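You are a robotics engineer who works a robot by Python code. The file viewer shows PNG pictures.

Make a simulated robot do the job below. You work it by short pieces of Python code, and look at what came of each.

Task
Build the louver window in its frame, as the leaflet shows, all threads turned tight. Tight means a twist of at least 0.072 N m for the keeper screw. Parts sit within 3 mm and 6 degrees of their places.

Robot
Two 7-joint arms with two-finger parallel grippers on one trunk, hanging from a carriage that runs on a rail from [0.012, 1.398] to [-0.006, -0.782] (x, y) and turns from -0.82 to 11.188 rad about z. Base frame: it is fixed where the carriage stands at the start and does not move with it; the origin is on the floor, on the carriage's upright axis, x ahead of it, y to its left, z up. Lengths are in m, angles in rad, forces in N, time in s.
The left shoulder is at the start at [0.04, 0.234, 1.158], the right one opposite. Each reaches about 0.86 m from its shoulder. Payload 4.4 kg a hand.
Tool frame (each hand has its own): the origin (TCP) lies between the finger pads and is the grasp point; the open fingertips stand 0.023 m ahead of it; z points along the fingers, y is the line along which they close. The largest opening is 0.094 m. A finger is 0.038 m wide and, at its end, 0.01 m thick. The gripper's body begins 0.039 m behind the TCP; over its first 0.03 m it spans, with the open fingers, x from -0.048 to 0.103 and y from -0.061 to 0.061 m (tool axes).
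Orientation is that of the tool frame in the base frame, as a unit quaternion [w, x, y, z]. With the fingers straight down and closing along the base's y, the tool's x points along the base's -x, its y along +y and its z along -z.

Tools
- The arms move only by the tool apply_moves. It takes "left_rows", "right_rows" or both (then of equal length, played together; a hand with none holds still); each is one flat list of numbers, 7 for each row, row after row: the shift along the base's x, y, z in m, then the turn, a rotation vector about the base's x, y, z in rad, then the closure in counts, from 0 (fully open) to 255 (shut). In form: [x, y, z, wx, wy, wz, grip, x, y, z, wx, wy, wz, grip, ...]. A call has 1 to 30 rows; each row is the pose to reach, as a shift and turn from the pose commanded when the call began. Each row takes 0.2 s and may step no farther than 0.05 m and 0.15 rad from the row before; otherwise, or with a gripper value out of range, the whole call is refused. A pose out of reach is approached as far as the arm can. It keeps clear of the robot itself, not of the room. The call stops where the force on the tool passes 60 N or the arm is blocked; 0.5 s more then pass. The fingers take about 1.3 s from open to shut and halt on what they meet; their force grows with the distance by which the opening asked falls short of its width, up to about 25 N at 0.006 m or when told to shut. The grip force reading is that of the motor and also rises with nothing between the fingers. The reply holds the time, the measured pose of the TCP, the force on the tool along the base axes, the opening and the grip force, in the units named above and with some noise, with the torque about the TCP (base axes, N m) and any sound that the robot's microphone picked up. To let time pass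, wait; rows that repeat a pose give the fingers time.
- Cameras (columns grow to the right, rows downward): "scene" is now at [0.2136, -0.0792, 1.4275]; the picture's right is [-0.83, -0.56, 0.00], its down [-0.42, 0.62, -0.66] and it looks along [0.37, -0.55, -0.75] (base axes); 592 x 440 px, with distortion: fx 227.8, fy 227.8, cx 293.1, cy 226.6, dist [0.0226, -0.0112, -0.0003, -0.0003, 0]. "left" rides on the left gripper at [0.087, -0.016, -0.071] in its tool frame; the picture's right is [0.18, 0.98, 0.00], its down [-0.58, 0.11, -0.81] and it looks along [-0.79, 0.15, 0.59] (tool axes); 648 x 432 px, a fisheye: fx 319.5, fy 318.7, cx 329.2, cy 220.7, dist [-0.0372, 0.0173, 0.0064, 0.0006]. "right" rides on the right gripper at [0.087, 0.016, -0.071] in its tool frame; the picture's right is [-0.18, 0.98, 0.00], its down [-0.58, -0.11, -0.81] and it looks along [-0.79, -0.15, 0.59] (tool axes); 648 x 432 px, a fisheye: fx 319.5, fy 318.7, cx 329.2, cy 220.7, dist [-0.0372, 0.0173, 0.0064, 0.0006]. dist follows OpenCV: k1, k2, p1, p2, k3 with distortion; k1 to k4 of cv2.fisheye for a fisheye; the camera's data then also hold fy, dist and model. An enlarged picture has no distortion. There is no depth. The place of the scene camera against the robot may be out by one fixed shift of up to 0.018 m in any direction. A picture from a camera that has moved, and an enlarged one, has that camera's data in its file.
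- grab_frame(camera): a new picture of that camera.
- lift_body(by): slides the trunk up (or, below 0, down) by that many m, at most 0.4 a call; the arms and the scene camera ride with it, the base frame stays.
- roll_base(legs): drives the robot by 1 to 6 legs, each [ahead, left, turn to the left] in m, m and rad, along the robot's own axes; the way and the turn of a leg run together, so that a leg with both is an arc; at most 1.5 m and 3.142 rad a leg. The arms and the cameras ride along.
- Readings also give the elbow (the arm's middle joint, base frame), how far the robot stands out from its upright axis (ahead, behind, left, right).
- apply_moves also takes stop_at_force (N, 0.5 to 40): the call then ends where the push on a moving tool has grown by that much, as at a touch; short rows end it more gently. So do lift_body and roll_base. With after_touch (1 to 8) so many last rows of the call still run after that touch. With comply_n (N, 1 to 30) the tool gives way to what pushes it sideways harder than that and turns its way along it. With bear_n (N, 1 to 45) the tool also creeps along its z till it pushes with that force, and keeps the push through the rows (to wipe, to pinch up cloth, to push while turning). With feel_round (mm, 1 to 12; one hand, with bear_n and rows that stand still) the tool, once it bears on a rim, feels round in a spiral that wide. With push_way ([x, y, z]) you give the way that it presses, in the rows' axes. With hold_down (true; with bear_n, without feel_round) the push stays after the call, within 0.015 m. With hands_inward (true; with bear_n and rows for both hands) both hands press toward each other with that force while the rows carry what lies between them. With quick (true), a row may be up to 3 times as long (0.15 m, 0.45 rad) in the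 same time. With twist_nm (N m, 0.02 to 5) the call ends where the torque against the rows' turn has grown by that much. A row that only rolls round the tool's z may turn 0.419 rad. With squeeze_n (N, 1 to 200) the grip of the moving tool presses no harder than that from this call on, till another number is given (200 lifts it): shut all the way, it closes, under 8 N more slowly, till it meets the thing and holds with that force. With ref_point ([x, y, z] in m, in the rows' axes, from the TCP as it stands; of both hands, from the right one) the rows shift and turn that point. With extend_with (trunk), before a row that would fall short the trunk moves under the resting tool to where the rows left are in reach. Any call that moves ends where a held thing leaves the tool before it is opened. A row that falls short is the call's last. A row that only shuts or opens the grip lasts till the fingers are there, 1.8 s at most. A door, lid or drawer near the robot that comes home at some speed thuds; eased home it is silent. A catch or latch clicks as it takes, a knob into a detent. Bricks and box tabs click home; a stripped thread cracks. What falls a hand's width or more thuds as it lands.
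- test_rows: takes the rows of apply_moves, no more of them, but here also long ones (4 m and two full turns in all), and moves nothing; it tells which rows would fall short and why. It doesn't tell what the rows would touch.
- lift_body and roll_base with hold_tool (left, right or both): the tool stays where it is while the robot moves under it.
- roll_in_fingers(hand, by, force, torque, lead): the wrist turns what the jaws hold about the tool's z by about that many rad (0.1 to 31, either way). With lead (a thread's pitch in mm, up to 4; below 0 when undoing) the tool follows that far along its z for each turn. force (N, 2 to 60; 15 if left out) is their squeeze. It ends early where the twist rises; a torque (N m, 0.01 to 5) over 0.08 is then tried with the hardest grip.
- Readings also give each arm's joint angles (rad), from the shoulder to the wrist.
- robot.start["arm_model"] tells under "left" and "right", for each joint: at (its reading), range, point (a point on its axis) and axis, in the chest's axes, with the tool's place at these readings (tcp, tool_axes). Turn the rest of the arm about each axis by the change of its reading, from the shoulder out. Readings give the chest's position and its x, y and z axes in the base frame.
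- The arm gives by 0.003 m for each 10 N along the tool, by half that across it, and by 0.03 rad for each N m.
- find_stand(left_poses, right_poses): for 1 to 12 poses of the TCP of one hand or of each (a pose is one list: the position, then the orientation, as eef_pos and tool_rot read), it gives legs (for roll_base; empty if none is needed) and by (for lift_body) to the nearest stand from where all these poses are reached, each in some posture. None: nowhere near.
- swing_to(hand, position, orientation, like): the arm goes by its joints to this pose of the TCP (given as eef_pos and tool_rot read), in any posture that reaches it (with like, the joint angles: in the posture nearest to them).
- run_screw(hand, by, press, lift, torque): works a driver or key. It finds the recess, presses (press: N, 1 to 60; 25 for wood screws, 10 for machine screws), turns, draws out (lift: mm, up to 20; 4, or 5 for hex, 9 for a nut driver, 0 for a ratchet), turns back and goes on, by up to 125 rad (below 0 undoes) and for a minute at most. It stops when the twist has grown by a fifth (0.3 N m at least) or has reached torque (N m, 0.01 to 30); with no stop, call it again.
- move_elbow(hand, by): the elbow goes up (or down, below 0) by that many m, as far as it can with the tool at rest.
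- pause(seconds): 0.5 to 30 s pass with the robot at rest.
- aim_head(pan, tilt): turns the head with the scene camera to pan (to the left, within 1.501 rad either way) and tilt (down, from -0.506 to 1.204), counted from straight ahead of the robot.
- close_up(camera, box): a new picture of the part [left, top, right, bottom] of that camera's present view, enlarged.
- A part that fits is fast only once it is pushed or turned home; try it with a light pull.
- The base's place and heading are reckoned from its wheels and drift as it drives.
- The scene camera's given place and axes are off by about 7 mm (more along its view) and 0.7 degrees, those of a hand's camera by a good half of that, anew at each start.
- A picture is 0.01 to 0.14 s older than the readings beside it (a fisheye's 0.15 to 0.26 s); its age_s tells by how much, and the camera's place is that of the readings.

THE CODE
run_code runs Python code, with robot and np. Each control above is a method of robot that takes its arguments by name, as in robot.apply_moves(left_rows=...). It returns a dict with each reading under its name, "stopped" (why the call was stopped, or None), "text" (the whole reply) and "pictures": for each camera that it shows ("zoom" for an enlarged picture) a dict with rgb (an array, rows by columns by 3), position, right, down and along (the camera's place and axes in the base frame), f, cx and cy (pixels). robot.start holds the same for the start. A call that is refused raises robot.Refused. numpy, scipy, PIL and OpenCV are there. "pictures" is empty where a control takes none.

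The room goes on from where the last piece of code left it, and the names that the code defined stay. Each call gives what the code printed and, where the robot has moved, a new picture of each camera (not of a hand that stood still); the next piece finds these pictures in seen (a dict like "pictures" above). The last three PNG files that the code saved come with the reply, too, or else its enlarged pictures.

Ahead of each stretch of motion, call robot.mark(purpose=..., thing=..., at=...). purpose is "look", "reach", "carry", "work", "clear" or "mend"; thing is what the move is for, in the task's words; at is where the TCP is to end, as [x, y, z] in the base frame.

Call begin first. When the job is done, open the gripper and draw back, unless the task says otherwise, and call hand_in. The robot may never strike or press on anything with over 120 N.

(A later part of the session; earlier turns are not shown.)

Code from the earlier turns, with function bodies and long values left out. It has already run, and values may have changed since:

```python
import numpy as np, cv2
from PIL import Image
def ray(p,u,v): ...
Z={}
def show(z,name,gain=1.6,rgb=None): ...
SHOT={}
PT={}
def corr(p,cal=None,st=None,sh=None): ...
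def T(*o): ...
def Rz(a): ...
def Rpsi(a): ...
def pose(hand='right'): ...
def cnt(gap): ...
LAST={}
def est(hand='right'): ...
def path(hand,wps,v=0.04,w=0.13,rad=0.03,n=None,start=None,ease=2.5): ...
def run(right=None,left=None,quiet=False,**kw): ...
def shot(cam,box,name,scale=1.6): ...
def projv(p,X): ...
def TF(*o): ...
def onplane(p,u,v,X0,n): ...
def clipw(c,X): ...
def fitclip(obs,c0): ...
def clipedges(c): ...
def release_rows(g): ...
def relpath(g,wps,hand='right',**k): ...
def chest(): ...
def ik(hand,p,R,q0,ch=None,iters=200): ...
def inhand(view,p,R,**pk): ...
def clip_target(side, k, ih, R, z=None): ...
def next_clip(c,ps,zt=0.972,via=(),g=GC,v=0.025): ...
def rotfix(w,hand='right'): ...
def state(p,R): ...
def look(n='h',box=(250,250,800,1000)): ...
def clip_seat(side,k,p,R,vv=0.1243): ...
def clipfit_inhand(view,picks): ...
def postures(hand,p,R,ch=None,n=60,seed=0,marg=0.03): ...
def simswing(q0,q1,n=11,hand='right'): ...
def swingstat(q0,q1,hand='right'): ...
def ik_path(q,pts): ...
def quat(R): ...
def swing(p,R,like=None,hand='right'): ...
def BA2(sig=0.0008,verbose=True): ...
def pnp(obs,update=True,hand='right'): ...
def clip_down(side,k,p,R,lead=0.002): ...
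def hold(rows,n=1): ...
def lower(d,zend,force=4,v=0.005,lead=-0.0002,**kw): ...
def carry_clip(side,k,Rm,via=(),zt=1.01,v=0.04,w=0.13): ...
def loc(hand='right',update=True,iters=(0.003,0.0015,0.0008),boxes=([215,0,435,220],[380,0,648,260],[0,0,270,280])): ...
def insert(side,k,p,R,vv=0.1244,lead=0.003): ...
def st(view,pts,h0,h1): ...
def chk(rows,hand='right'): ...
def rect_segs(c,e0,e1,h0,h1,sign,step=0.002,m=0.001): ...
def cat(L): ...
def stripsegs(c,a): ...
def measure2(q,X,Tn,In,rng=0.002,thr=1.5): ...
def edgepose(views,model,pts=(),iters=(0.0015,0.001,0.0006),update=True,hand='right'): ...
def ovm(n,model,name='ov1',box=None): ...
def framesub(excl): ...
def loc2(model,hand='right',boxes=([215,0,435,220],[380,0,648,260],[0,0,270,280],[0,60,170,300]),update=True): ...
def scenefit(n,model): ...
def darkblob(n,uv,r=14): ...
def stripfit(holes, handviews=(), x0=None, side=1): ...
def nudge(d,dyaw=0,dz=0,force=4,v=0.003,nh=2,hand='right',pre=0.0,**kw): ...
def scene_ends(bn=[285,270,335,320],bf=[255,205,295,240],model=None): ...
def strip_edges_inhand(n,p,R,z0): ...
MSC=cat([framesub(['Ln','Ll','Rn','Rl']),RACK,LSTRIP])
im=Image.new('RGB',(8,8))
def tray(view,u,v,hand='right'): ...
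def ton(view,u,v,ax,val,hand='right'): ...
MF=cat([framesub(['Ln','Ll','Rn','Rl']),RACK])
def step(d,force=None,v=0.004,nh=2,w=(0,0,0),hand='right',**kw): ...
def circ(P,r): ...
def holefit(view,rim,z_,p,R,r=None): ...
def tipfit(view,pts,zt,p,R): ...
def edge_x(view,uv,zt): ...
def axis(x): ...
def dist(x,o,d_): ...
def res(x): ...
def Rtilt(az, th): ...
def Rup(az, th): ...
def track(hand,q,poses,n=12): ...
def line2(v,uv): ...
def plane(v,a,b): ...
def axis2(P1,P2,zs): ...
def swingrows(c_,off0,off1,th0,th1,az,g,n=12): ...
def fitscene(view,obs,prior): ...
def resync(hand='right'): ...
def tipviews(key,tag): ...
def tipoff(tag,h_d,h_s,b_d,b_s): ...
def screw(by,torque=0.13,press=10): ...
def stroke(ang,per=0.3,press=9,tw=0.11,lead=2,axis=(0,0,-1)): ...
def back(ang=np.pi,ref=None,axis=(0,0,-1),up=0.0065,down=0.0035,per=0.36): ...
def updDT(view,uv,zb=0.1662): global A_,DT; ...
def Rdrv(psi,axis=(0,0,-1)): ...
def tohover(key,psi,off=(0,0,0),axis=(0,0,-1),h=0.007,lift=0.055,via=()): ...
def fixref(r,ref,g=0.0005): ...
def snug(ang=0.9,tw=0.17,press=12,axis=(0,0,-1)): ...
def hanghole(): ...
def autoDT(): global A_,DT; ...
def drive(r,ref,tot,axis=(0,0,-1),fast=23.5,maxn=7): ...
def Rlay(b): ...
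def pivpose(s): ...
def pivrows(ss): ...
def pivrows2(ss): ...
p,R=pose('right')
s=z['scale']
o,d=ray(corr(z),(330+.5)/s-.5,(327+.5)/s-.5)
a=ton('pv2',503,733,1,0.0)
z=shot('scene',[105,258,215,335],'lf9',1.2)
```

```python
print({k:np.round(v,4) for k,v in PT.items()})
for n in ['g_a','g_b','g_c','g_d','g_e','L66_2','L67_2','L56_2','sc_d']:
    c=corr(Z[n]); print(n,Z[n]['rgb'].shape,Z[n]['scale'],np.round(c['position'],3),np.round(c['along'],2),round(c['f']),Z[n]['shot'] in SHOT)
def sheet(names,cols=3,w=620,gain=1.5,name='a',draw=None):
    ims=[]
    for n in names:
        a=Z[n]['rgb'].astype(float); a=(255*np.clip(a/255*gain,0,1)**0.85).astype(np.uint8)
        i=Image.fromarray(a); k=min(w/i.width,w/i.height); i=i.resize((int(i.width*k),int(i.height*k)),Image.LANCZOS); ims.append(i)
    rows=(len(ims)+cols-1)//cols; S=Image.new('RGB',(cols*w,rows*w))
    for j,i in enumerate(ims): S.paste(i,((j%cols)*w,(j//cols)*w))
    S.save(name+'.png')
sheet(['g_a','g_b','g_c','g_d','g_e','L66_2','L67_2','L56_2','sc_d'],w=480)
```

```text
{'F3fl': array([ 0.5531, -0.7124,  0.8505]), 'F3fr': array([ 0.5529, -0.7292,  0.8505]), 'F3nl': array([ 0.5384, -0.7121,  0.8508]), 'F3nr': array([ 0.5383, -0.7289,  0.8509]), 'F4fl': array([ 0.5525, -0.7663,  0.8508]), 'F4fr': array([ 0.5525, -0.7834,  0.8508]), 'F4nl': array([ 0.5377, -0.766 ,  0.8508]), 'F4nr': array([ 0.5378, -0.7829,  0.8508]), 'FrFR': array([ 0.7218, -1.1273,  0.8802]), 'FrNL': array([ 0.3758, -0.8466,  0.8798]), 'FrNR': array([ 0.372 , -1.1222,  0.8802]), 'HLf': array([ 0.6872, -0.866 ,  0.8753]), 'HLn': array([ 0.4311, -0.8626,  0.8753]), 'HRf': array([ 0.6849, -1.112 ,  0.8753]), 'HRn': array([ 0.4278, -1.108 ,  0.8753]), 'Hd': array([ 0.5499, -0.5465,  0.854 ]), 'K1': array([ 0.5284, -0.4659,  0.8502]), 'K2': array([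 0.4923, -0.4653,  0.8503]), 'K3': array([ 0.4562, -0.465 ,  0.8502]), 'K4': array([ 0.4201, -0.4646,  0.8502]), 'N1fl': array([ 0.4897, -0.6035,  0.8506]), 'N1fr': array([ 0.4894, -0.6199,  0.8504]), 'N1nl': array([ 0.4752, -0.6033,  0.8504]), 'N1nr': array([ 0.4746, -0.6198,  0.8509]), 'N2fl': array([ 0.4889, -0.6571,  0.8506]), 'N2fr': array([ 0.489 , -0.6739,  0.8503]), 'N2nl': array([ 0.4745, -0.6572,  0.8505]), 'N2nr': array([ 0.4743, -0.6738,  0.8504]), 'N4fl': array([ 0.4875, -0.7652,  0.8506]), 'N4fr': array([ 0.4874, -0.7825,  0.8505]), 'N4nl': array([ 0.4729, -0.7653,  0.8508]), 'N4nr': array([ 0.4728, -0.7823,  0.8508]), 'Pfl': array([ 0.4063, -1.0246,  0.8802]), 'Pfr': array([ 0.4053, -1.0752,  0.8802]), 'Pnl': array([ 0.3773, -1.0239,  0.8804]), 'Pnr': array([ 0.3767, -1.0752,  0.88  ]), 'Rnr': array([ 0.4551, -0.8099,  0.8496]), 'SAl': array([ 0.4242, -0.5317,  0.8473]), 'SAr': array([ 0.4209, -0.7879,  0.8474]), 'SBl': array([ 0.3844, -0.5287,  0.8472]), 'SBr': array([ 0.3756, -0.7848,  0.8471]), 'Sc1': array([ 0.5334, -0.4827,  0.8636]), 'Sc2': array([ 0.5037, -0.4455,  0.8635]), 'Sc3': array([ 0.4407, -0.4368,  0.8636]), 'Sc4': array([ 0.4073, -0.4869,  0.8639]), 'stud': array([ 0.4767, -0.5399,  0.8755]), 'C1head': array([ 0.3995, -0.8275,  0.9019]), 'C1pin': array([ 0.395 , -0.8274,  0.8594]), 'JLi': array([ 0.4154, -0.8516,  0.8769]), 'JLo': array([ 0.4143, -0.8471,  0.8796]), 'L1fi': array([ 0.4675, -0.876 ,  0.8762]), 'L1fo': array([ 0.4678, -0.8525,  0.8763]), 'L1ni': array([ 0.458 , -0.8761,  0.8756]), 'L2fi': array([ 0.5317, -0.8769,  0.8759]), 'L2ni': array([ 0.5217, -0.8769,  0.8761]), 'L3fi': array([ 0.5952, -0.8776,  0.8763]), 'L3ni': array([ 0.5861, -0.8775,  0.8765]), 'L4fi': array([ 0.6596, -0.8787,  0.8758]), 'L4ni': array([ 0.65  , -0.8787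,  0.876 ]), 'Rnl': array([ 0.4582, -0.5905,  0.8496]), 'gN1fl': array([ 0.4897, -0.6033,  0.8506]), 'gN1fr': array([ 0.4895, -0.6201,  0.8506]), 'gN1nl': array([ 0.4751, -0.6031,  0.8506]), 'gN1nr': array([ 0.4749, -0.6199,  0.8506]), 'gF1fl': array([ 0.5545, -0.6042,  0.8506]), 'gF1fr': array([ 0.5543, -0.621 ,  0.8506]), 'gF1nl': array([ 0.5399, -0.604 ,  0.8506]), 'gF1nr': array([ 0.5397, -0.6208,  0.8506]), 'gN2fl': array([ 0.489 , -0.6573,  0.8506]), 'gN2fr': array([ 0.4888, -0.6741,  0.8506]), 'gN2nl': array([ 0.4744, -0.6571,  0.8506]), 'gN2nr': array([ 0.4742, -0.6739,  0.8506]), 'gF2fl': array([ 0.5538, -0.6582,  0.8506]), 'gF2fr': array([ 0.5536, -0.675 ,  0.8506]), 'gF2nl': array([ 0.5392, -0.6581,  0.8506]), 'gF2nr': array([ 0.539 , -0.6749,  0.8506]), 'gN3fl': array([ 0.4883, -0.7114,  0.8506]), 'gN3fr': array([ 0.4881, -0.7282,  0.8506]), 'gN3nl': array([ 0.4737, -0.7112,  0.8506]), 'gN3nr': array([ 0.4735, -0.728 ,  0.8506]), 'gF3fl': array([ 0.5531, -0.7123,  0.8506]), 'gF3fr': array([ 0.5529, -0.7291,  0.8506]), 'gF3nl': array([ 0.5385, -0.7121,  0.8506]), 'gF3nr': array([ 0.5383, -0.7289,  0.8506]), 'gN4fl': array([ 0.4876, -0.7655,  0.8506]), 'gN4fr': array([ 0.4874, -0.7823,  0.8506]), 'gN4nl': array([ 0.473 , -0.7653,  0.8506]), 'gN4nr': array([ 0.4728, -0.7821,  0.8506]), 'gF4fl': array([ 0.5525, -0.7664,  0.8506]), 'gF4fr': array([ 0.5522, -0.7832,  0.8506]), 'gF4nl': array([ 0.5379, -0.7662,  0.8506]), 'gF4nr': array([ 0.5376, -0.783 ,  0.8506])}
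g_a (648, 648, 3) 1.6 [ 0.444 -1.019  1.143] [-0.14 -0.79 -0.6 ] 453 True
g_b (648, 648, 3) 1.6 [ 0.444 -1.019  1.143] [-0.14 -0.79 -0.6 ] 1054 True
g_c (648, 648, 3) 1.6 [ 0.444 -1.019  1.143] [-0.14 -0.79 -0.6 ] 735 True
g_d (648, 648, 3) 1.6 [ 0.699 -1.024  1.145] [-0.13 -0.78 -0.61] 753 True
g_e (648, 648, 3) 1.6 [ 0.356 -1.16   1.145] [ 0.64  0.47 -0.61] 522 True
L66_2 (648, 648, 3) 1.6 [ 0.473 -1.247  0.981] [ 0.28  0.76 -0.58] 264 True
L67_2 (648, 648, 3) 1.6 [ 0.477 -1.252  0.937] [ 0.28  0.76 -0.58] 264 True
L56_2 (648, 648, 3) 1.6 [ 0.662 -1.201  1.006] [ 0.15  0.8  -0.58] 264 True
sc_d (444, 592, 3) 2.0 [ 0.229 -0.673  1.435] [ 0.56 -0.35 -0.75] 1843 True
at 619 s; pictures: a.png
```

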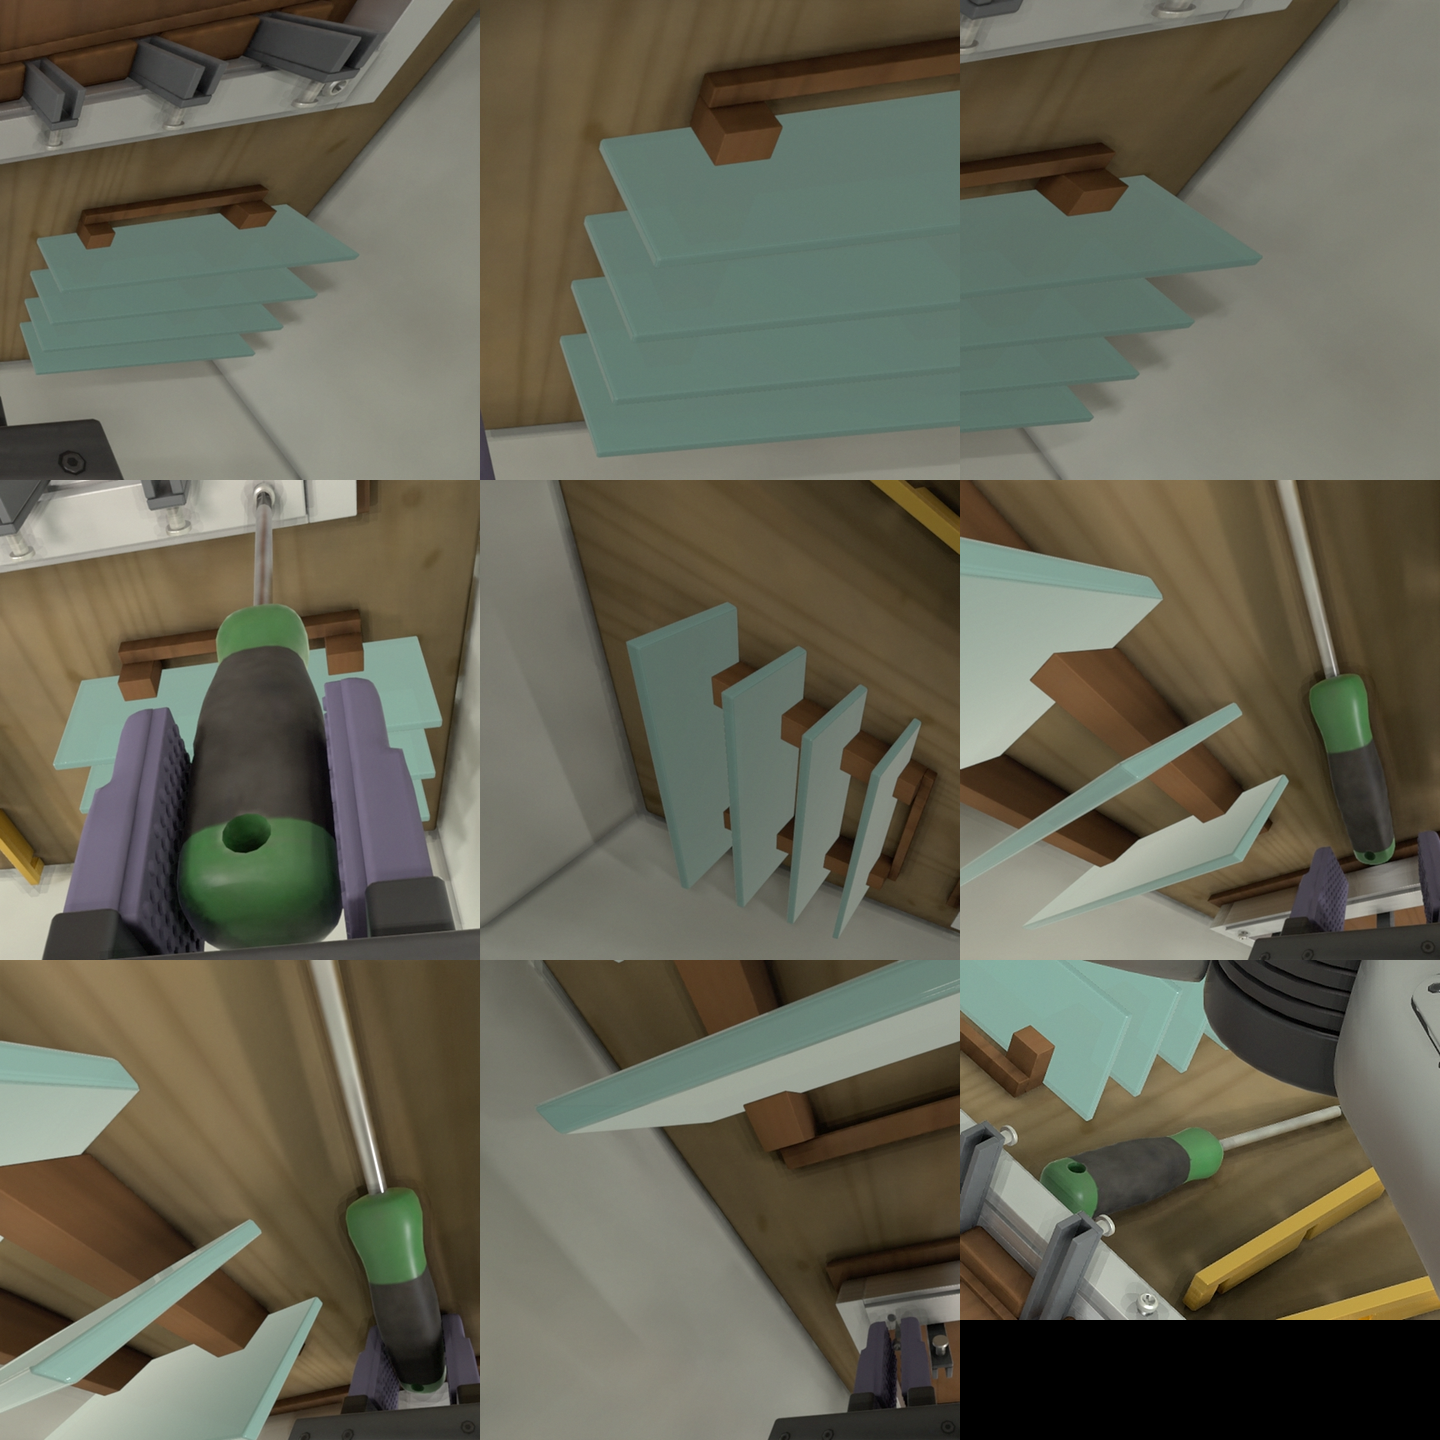

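```python
def tri(obs):
    A=np.zeros((3,3)); b=np.zeros(3); rs=[]
    for n,u,v in obs:
        o,d=ray(corr(Z[n]),u,v); M=np.eye(3)-np.outer(d,d); A+=M; b+=M@o; rs.append((o,M))
    X=np.linalg.solve(A,b); return X,[round(1000*np.linalg.norm(M@(X-o)),1) for o,M in rs]
def sp(n,u,v,ox,oy,w=480):
    k=648/w; return (n,(u-ox+.5)*k-.5,(v-oy+.5)*k-.5)
tn_e=[(875,777),(809,737),(729,694),(634,643)]; tf_e=[(837,937),(792,921),(741,906),(686,889)]; bn_e=[(918,720),(863,687),(801,649),(731,605)]
tn_b=[(660,263),(635,338),(615,402),(599,455)]; bn_b=[(602,144),(587,219),(574,284),(563,339)]; tf_c=[(1259,260),(1191,325),(1136,377),(1090,419)]
GL={}
for i in range(4):
    a=tri([sp('g_e',*tn_e[i],480,480),sp('g_b',*tn_b[i],480,0)]); b=tri([sp('g_e',*tf_e[i],480,480),sp('g_c',*tf_c[i],960,0)]); c=tri([sp('g_e',*bn_e[i],480,480),sp('g_b',*bn_b[i],480,0)])
    print(i+1,a,b,c,'len',np.linalg.norm(a[0]-b[0])); GL[i+1]=(a[0],b[0],c[0])
```

```text
1 (array([ 0.5517, -1.212 ,  0.9179]), [np.float64(0.0), np.float64(0.0)]) (array([ 0.7552, -1.2138,  0.9172]), [np.float64(1.1), np.float64(1.1)]) (array([ 0.551 , -1.2122,  0.8402]), [np.float64(0.6), np.float64(0.6)]) len 0.20347946294749253
2 (array([ 0.5504, -1.248 ,  0.9162]), [np.float64(1.0), np.float64(1.0)]) (array([ 0.7543, -1.2499,  0.917 ]), [np.float64(1.6), np.float64(1.6)]) (array([ 0.5511, -1.2484,  0.8399]), [np.float64(0.3), np.float64(0.3)]) len 0.20393152715641316
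3 (array([ 0.5493, -1.2837,  0.9168]), [np.float64(1.2), np.float64(1.2)]) (array([ 0.7535, -1.2855,  0.9182]), [np.float64(0.8), np.float64(0.8)]) (array([ 0.5506, -1.2843,  0.8404]), [np.float64(0.4), np.float64(0.4)]) len 0.20417360504072765
4 (array([ 0.549 , -1.3201,  0.9165]), [np.float64(1.3), np.float64(1.3)]) (array([ 0.752 , -1.3202,  0.9192]), [np.float64(0.1), np.float64(0.1)]) (array([ 0.5502, -1.3203,  0.84  ]), [np.float64(0.7), np.float64(0.7)]) len 0.20298667176051774
at 619 s; pictures: none, as the robot has not moved
```

```python
resync('right')
e,Re=est('right')
GC={i:np.array([0.653-0.0005*(i-1),-1.2129-0.036*(i-1),0.917]) for i in range(1,5)}
PG=-0.011
g50=cnt(0.048); g22=cnt(0.022)
wps=[(e+[0,0.001,0.05],Rpsi(1.40),g50),(np.array([0.515,-1.167,0.975]),Rpsi(1.35),g50),(np.array([0.62,-1.20,0.985]),Rpsi(0.2),g22),(np.r_[GC[1][:2],0.957],Rpsi(PG),g22)]
rows=hold(relpath(g50,wps,v=0.035,w=0.13,rad=0.025),2)
print(np.round(rows[:,:3]+e,4)); chk(rows)
```

```text
[[ 0.5079 -1.1663  0.8675]
 [ 0.5079 -1.1662  0.8745]
 [ 0.5079 -1.1657  0.895 ]
 [ 0.5094 -1.1657  0.9274]
 [ 0.5146 -1.167   0.9608]
 [ 0.5267 -1.1707  0.9741]
 [ 0.5384 -1.1743  0.9772]
 [ 0.5499 -1.178   0.9783]
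 [ 0.5615 -1.1816  0.9794]
 [ 0.573  -1.1852  0.9805]
 [ 0.5845 -1.1889  0.9816]
 [ 0.5961 -1.1925  0.9827]
 [ 0.6081 -1.1963  0.9829]
 [ 0.6214 -1.2008  0.9801]
 [ 0.6373 -1.2068  0.9703]
 [ 0.6491 -1.2114  0.9603]
 [ 0.653  -1.2129  0.957 ]
 [ 0.653  -1.2129  0.957 ]
 [ 0.653  -1.2129  0.957 ]]
19 every row is in reach
at 619 s; pictures: scene
```

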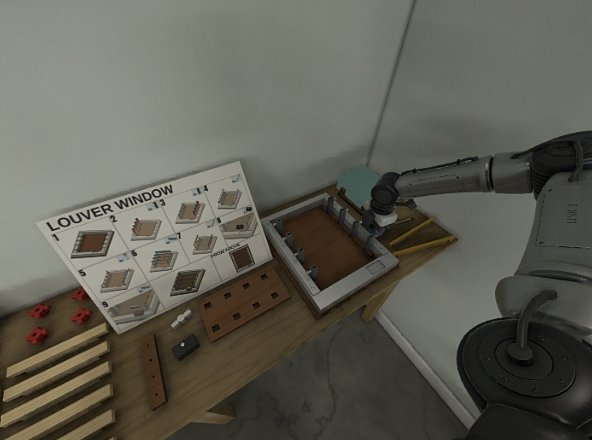

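```python
robot.mark(purpose='clear',thing='screwdriver',at=[0.509,-1.165,0.93])
r=run(right=relpath(g50,[(np.array([0.509,-1.165,0.93]),Rpsi(1.40),g50)],v=0.035,ease=1.5))
robot.mark(purpose='reach',thing='glass slat 1',at=[0.653,-1.213,0.902])
wps=[(np.array([0.52,-1.168,0.975]),Rpsi(1.3),g50),(np.array([0.62,-1.20,0.985]),Rpsi(0.2),g22),(np.r_[GC[1][:2],0.957],Rpsi(PG),g22)]
rows=hold(path('right',wps,v=0.035,w=0.14,rad=0.025),2); chk(rows)
r=run(right=rows)
z=shot('right',[110,0,550,300],'gs1',1.5); show(z,'a',1.5)
z=shot('scene',[330,150,470,270],'gs1s',1.5); show(z,'b',1.5)
```

```text
right est [ 0.509 -1.165  0.93 ] psi 1.4000 | rep-est [ 0.9109 -0.1914 -1.6223] [ 1.9936 -0.396  -1.5465] 
   F [-0.7, -0.1, -0.2] T [-0.03, 0.0, 0.05] gap 0.0475 0.1 q [0.857, 1.883, -1.339, 1.805, 1.681, -1.084, -1.045]
15 every row is in reach
right est [ 0.653  -1.2129  0.957 ] psi -0.0110 | rep-est [1.5329 0.0949 0.1737] [ 1.0597 -4.5033 -0.2775] 
   F [0.4, 0.9, 0.5] T [-0.02, 0.03, 0.01] gap 0.022 0.1 q [0.871, 1.51, -0.993, 1.133, 1.587, -1.442, 0.056]
at 624 s; pictures: scene, right, left, a.png, gs1s.png, b.png
```

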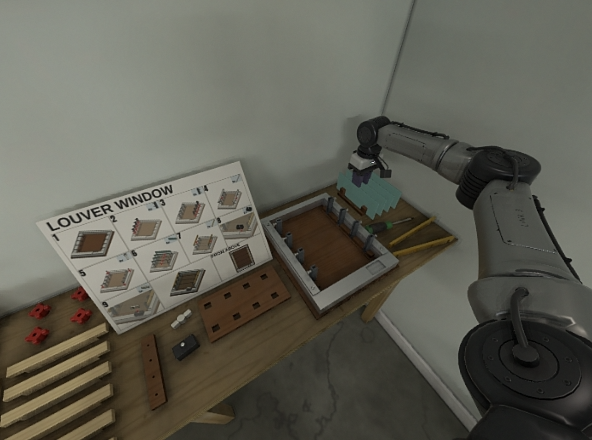

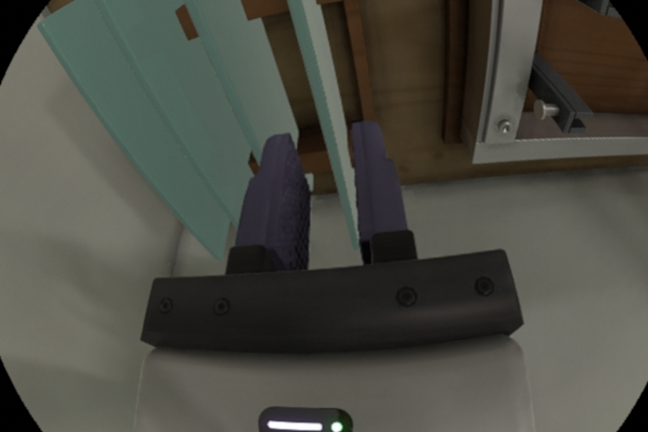

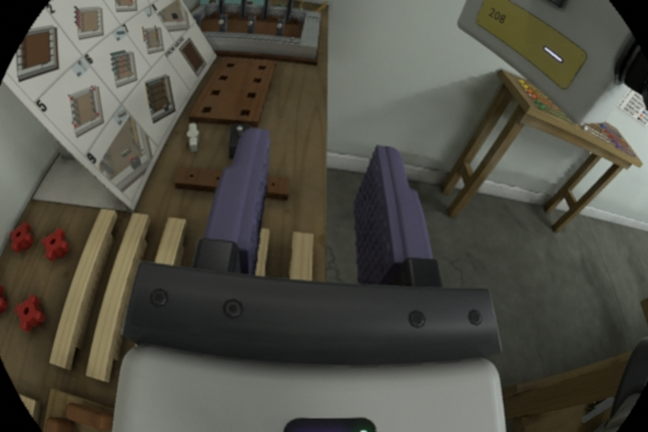

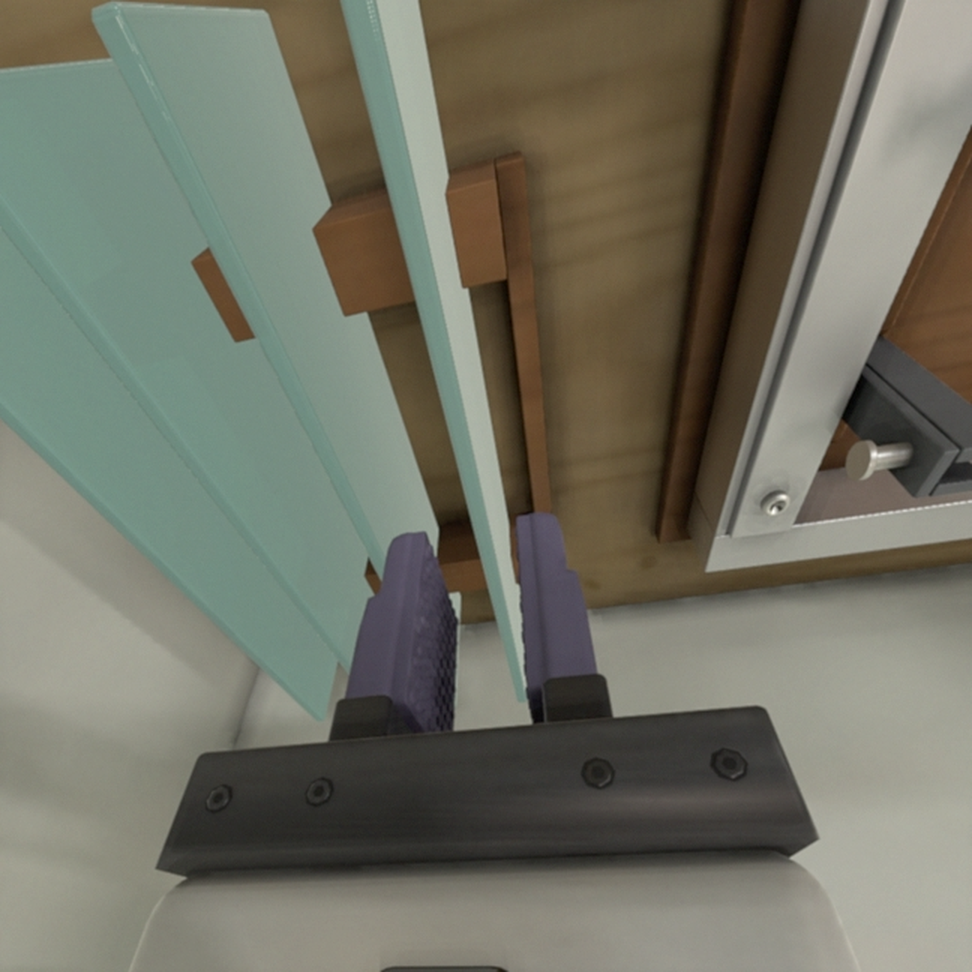

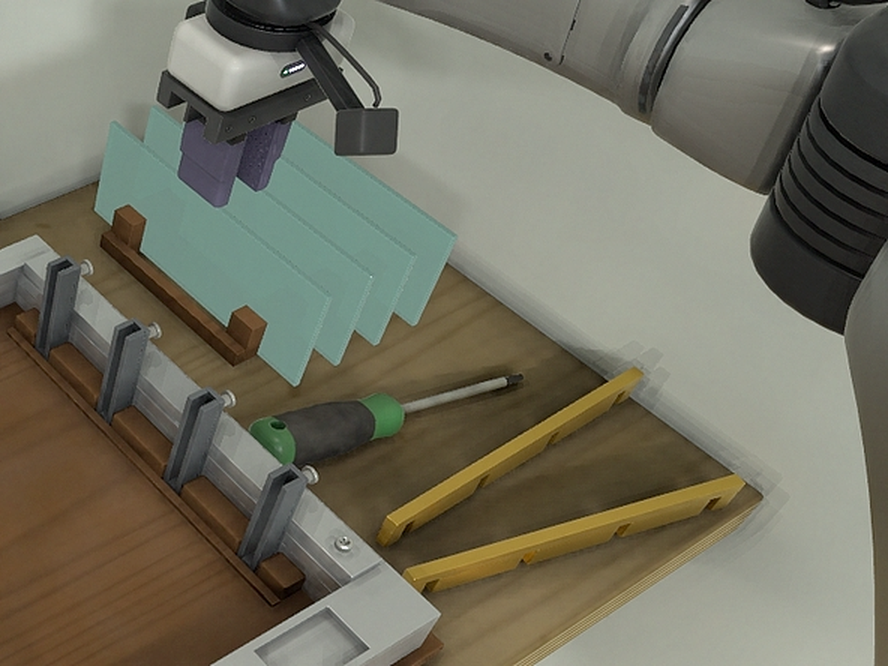

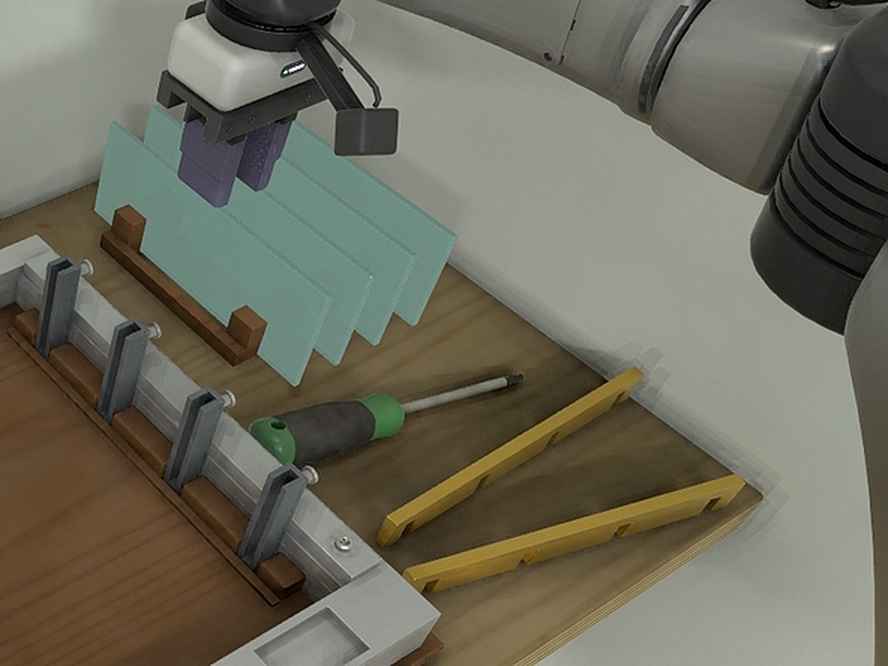

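```python
def crop(n,box,name='a',k=3,gain=1.5,pts=None):
    z=Z[n]; a=z['rgb'].astype(float); a=(255*np.clip(a/255*gain,0,1)**0.85).astype(np.uint8); s=z['scale']
    i=Image.fromarray(a); i=i.resize((int(i.width*s),int(i.height*s)),Image.LANCZOS).crop(box); i=i.resize((i.width*k,i.height*k),Image.BICUBIC); i.save(name+'.png')
def glassmodel(c,yaw,L=0.204,Hh=0.077,t=0.0042,R=None):
    R=Rz(yaw) if R is None else R
    P=lambda x,y,z: c+R@np.array([x*L/2,y*t/2,-z*Hh])
    S=[]
    for y in (-1,1):
        S+=[(P(-1,y,0),P(1,y,0)),(P(-1,y,1),P(1,y,1)),(P(-1,y,0),P(-1,y,1)),(P(1,y,0),P(1,y,1))]
    return S
def drawsegs(n,S,name='a',box=None,k=1,gain=1.5,step=0.004):
    z=Z[n]; q=corr(z); s=z['scale']*k
    a=z['rgb'].astype(float); a=(255*np.clip(a/255*gain,0,1)**0.85).astype(np.uint8)
    im_=np.array(Image.fromarray(a).resize((int(a.shape[1]*s),int(a.shape[0]*s)),Image.LANCZOS))
    for a_,b_ in S:
        m=max(2,int(np.linalg.norm(a_-b_)/step)+1)
        for u,v in (projv(q,np.linspace(a_,b_,m))+.5)*s-.5:
            if -50<u<6000 and -50<v<6000: cv2.circle(im_,(int(round(u*16)),int(round(v*16))),18,(255,0,0),-1,cv2.LINE_AA,4)
    if box: im_=im_[box[1]*k:box[3]*k,box[0]*k:box[2]*k]
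    Image.fromarray(im_).save(name+'.png')
p,R=loc2(MF,update=False)
SHOT[Z['gs1']['shot']]=SHOT[Z[LAST['names'][0]]['shot']]
S=sum([glassmodel(GC[i],PG) for i in range(1,5)],[])
drawsegs('gs1',S,'a')
shot('scene',[230,170,410,330],'sc_b',1.0); scenefit('sc_b',MSC); Z['gs1s']['shot']=Z['sc_b']['shot']
drawsegs('gs1s',S,'b',box=[60,80,480,400],k=2)
```

```text
L85 n [0, 141, 0, 0] med 0.10848826771281495 true [ 0.6548 -1.2131  0.9552] psi -0.0095 [0.0053 0.003 ] -est [ 1.7792 -0.1978 -1.7792] -rep [ 0.2 -0.3 -2. ]
scene n 682 med px 0.09833105843075374 [-1.2366 -2.1135  0.5133 -3.7371  2.3454 -0.6341]
at 624 s; pictures: a.png, sc_b.png, b.png
```

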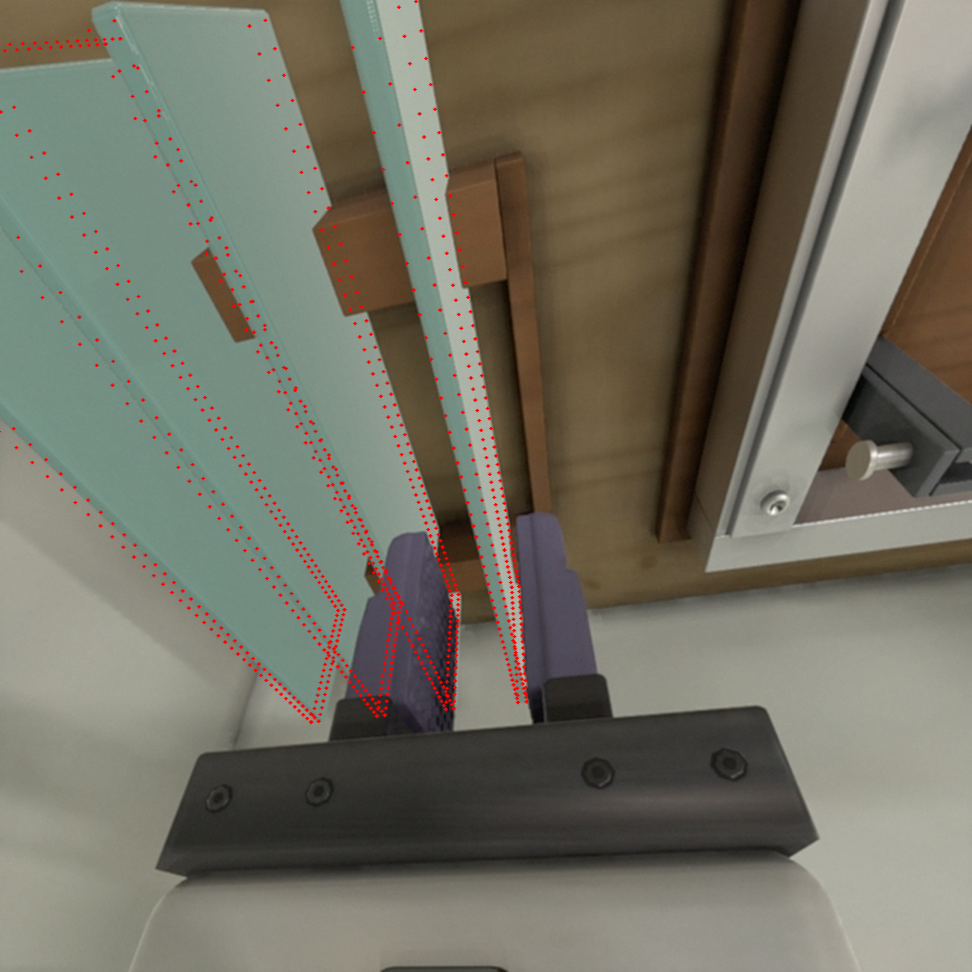

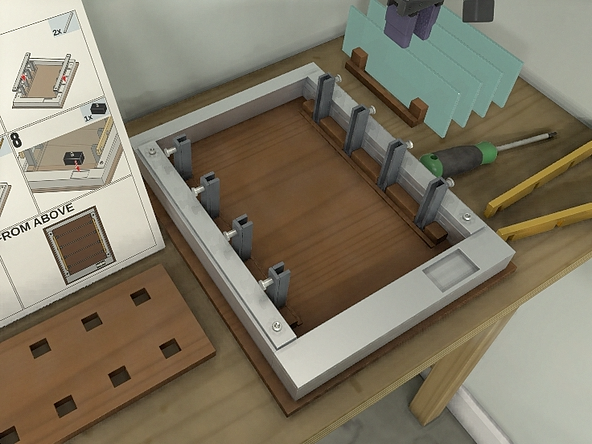

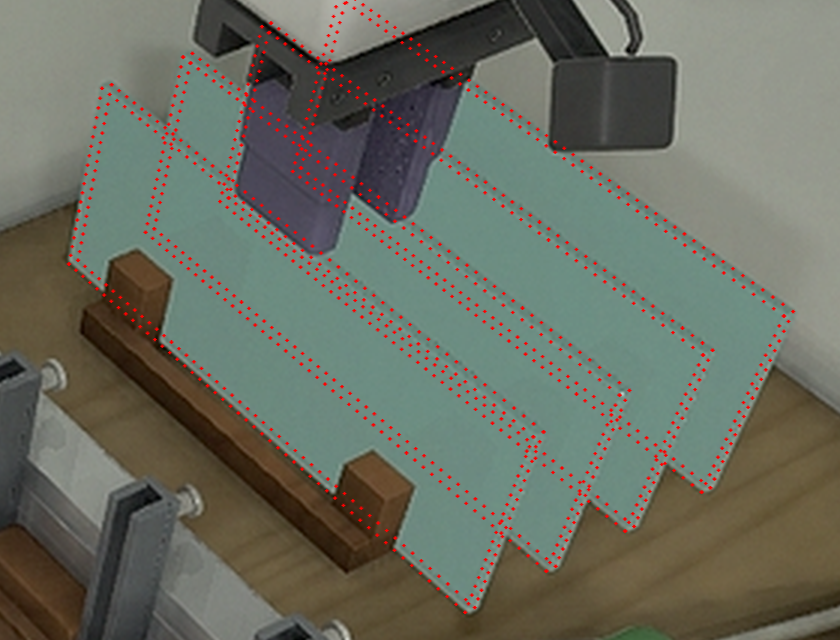

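```python
def tri(*obs):
    A=np.zeros((3,3)); b=np.zeros(3); rs=[]
    for q,u,v in obs:
        o,d=ray(q,u,v); M=np.eye(3)-np.outer(d,d); A+=M; b+=M@o; rs.append((o,M))
    X=np.linalg.solve(A,b); return X,[np.linalg.norm(M@(X-o)) for o,M in rs]
def cyan(n):
    a=Z[n]['rgb'].astype(float); return (a[...,1]-a[...,0])/(a.sum(2)/3+10)
def prof(n,v,u0,u1):
    s=Z[n]['scale']; c=cyan(n); vv=int(round(v/s)); return np.round(c[vv,int(u0/s):int(u1/s)],2)
for v in (10,150,400,600): print(v,prof('gs1',v,335+v*0.26,395+v*0.2))
for u,v in [(361,5),(406,200),(452,400),(522,698)]: print(ton('gs1',u,v,2,0.040)*1000)
print('slat2 near top',ton('gs1',108,6,2,0.040)*1000,'bottom',ton('gs1',266,12,2,0.117)*1000)
```

```text
10 [-0.14 -0.13 -0.09  0.01  0.1   0.16  0.19  0.2   0.19  0.21  0.21  0.21
  0.21  0.22  0.22  0.21  0.21  0.21  0.21  0.21  0.2   0.15  0.17  0.16
  0.16  0.18  0.15  0.09  0.07  0.05  0.05  0.06  0.06  0.06  0.06  0.06
  0.05  0.05  0.05]
150 [-0.17 -0.13 -0.02  0.08  0.15  0.2   0.21  0.22  0.21  0.22  0.22  0.21
  0.22  0.22  0.22  0.21  0.2   0.2   0.21  0.21  0.18  0.18  0.15  0.08
  0.06  0.05  0.06  0.06  0.06  0.06  0.06  0.05  0.05  0.05]
400 [-0.13 -0.04  0.07  0.14  0.18  0.21  0.22  0.23  0.21  0.21  0.2   0.21
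  0.22  0.21  0.19  0.15  0.1   0.06  0.04  0.05  0.04  0.04  0.05  0.05]
600 [0.07 0.12 0.17 0.2  0.19 0.2  0.19 0.2  0.19 0.14 0.08 0.06 0.05 0.04
 0.05 0.05]
[94.8532  0.4254 40.    ]
[75.0153  0.3484 40.    ]
[40.8965  0.1803 40.    ]
[-98.8212   0.1853  40.    ]
slat2 near top [101.4379 -34.6482  40.    ] bottom [101.5405 -33.7151 117.    ]
at 624 s; pictures: none, as the robot has not moved
```

```python
e,Re=est('right')
rows=path('right',[(e+[0,0.0003,-0.057],None,g22)],v=0.025,ease=2)
r=run(right=hold(rows,1),stop_at_force=None) if False else run(right=hold(rows,2))
z=shot('right',[110,0,550,300],'gs1b',1.5); show(z,'a',1.5)
```

```text
right est [ 0.653  -1.2126  0.9   ] psi -0.0110 | rep-est [1.5407 1.0997 1.1346] [ 1.6869 -4.1735  1.5667] 
   F [0.5, -0.8, 0.0] T [0.02, 0.01, -0.02] gap 0.022 0.2 q [0.784, 1.464, -1.033, 1.087, 1.621, -1.312, 0.038]
at 626 s; pictures: scene, right, gs1b.png, a.png
```

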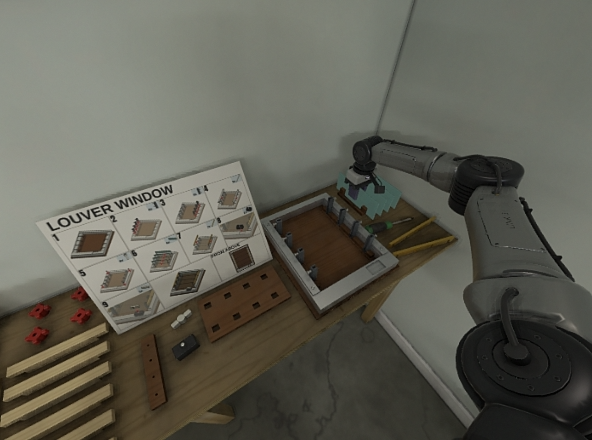

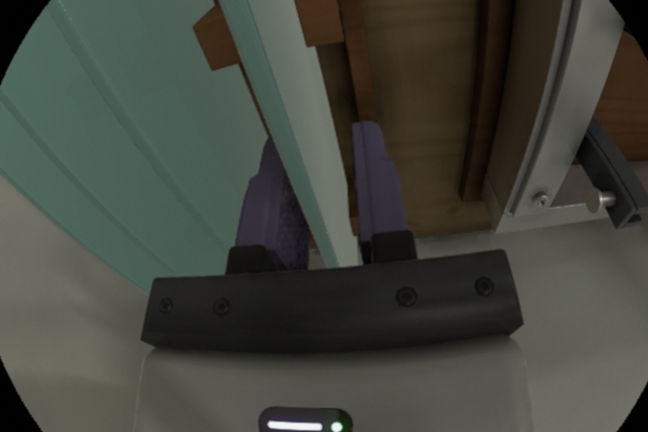

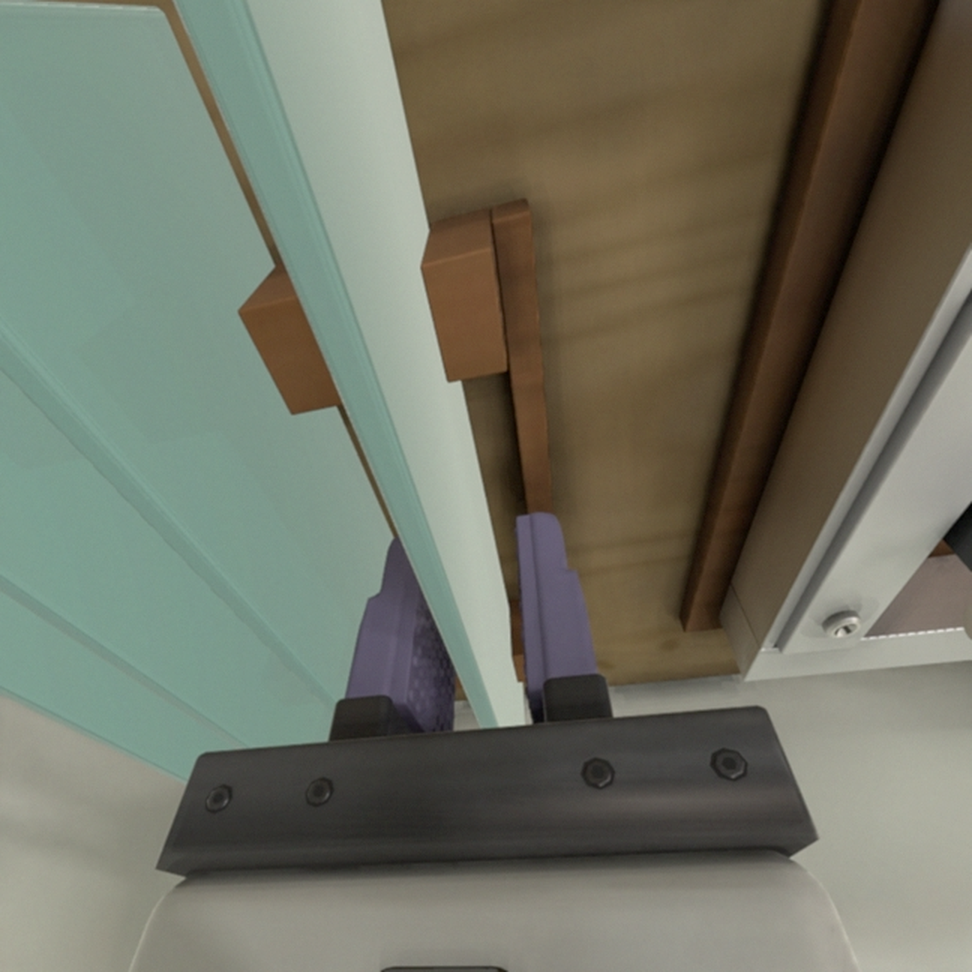

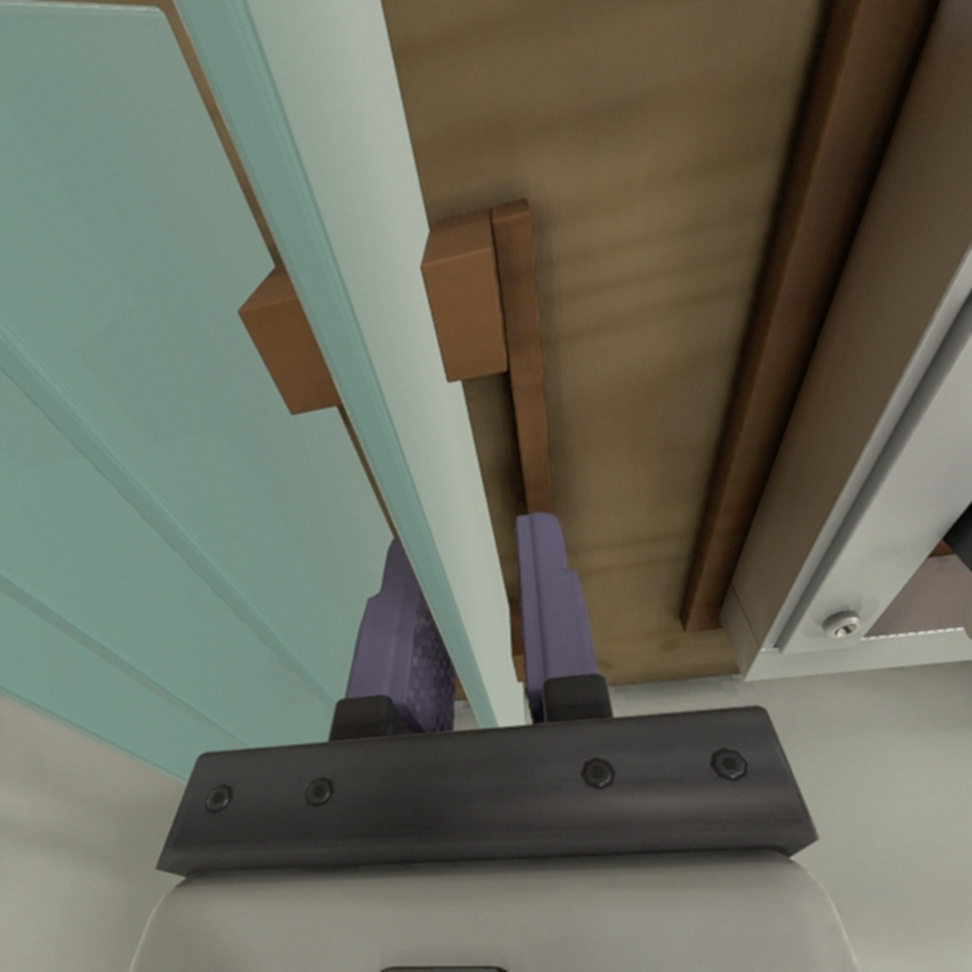

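```python
zt=-0.016
for (u,v) in [(173,0),(246,0),(336,400),(375,400),(478,725),(497,725)]: print(ton('gs1b',u,v,2,zt)*1000)
print('bottom +y edge',[ton('gs1b',u,v,2,0.061)*1000 for u,v in [(381,0),(425,215),(470,410),(505,590)]])
print('slat2 bottom near',ton('gs1b',160,10,2,0.061)*1000)
```

```text
[ 95.074   -4.1369 -16.    ]
[ 94.1179   0.8932 -16.    ]
[ 67.9747  -4.8604 -16.    ]
[ 67.1144  -0.33   -16.    ]
[-16.3297  -4.5894 -16.    ]
[-17.2733   0.3951 -16.    ]
bottom +y edge [array([95.5881,  0.7676, 61.    ]), array([69.2862,  0.4583, 61.    ]), array([28.0986,  1.4048, 61.    ]), array([-45.6672,   0.4401,  61.    ])]
slat2 bottom near [101.6222 -36.072   61.    ]
at 626 s; pictures: none, as the robot has not moved
```

```python
rows=np.array([[0,-0.0014,0,0,0,0,g22+10],[0,-0.0014,0,0,0,0,255]],float)
r=run(right=hold(rows,1))
z=shot('right',[110,0,550,300],'gs1c',1.5); show(z,'a',1.5); im.save('s.png')
```

```text
right est [ 0.653 -1.214  0.9  ] psi -0.0110 | rep-est [ 0.776  -1.182  -0.1958] [ 2.9957 -1.7776  1.8577] 
   F [0.4, 1.4, 0.2] T [-0.01, -0.02, 0.03] gap 0.0047 24.9 q [0.782, 1.464, -1.033, 1.08, 1.623, -1.312, 0.031]
at 627 s; pictures: scene, right, gs1c.png, a.png, s.png
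```

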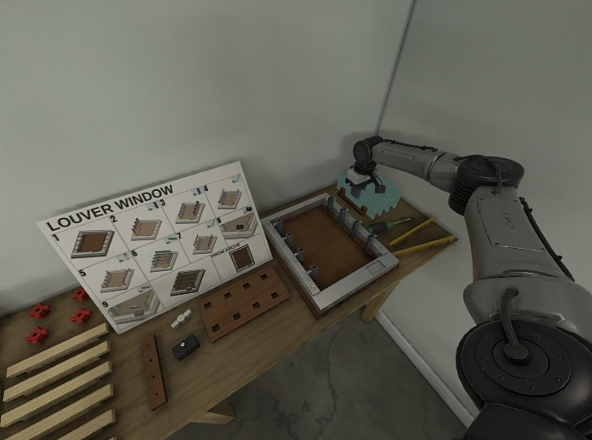

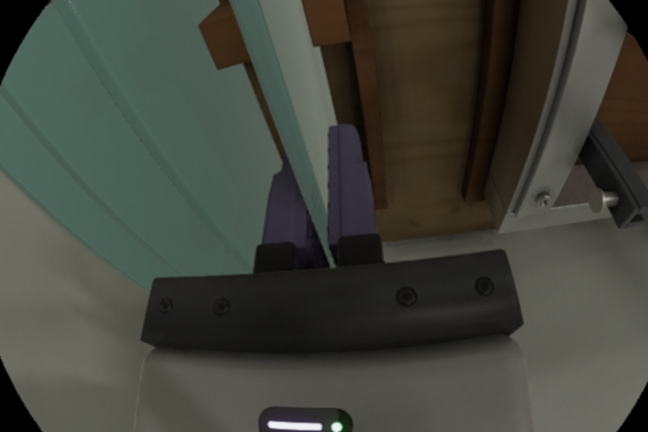

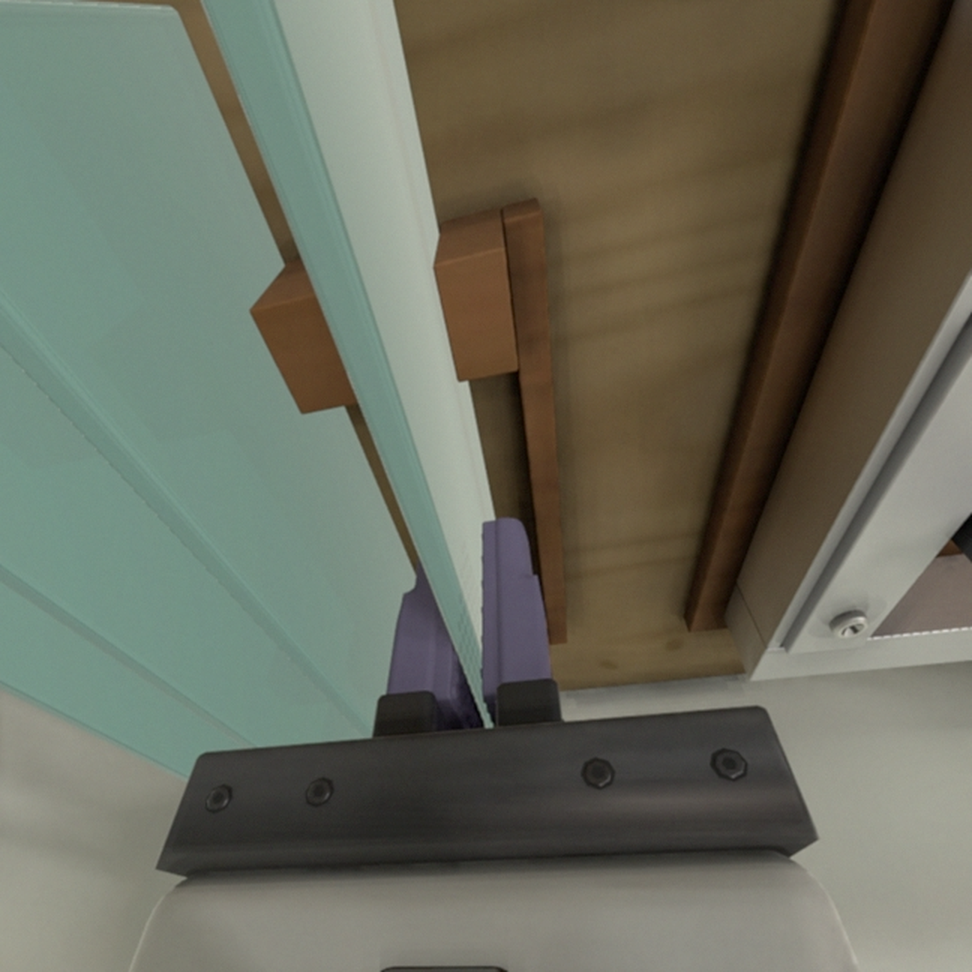

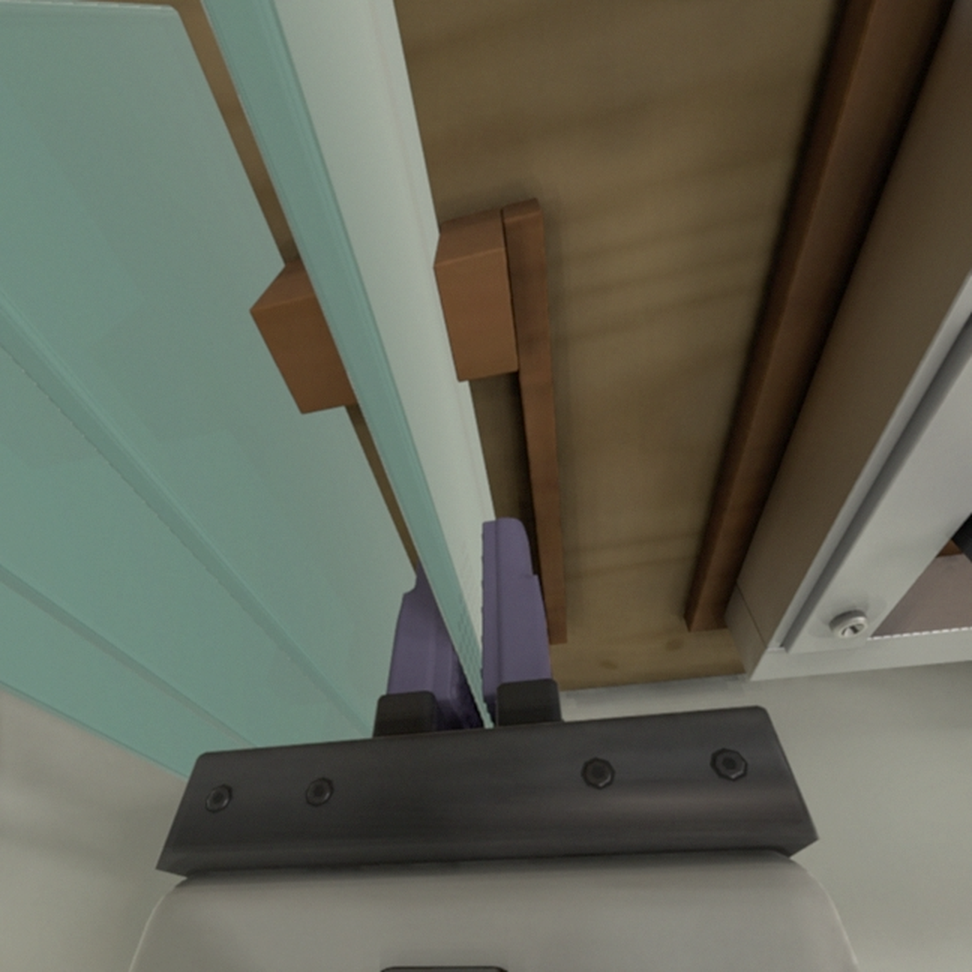

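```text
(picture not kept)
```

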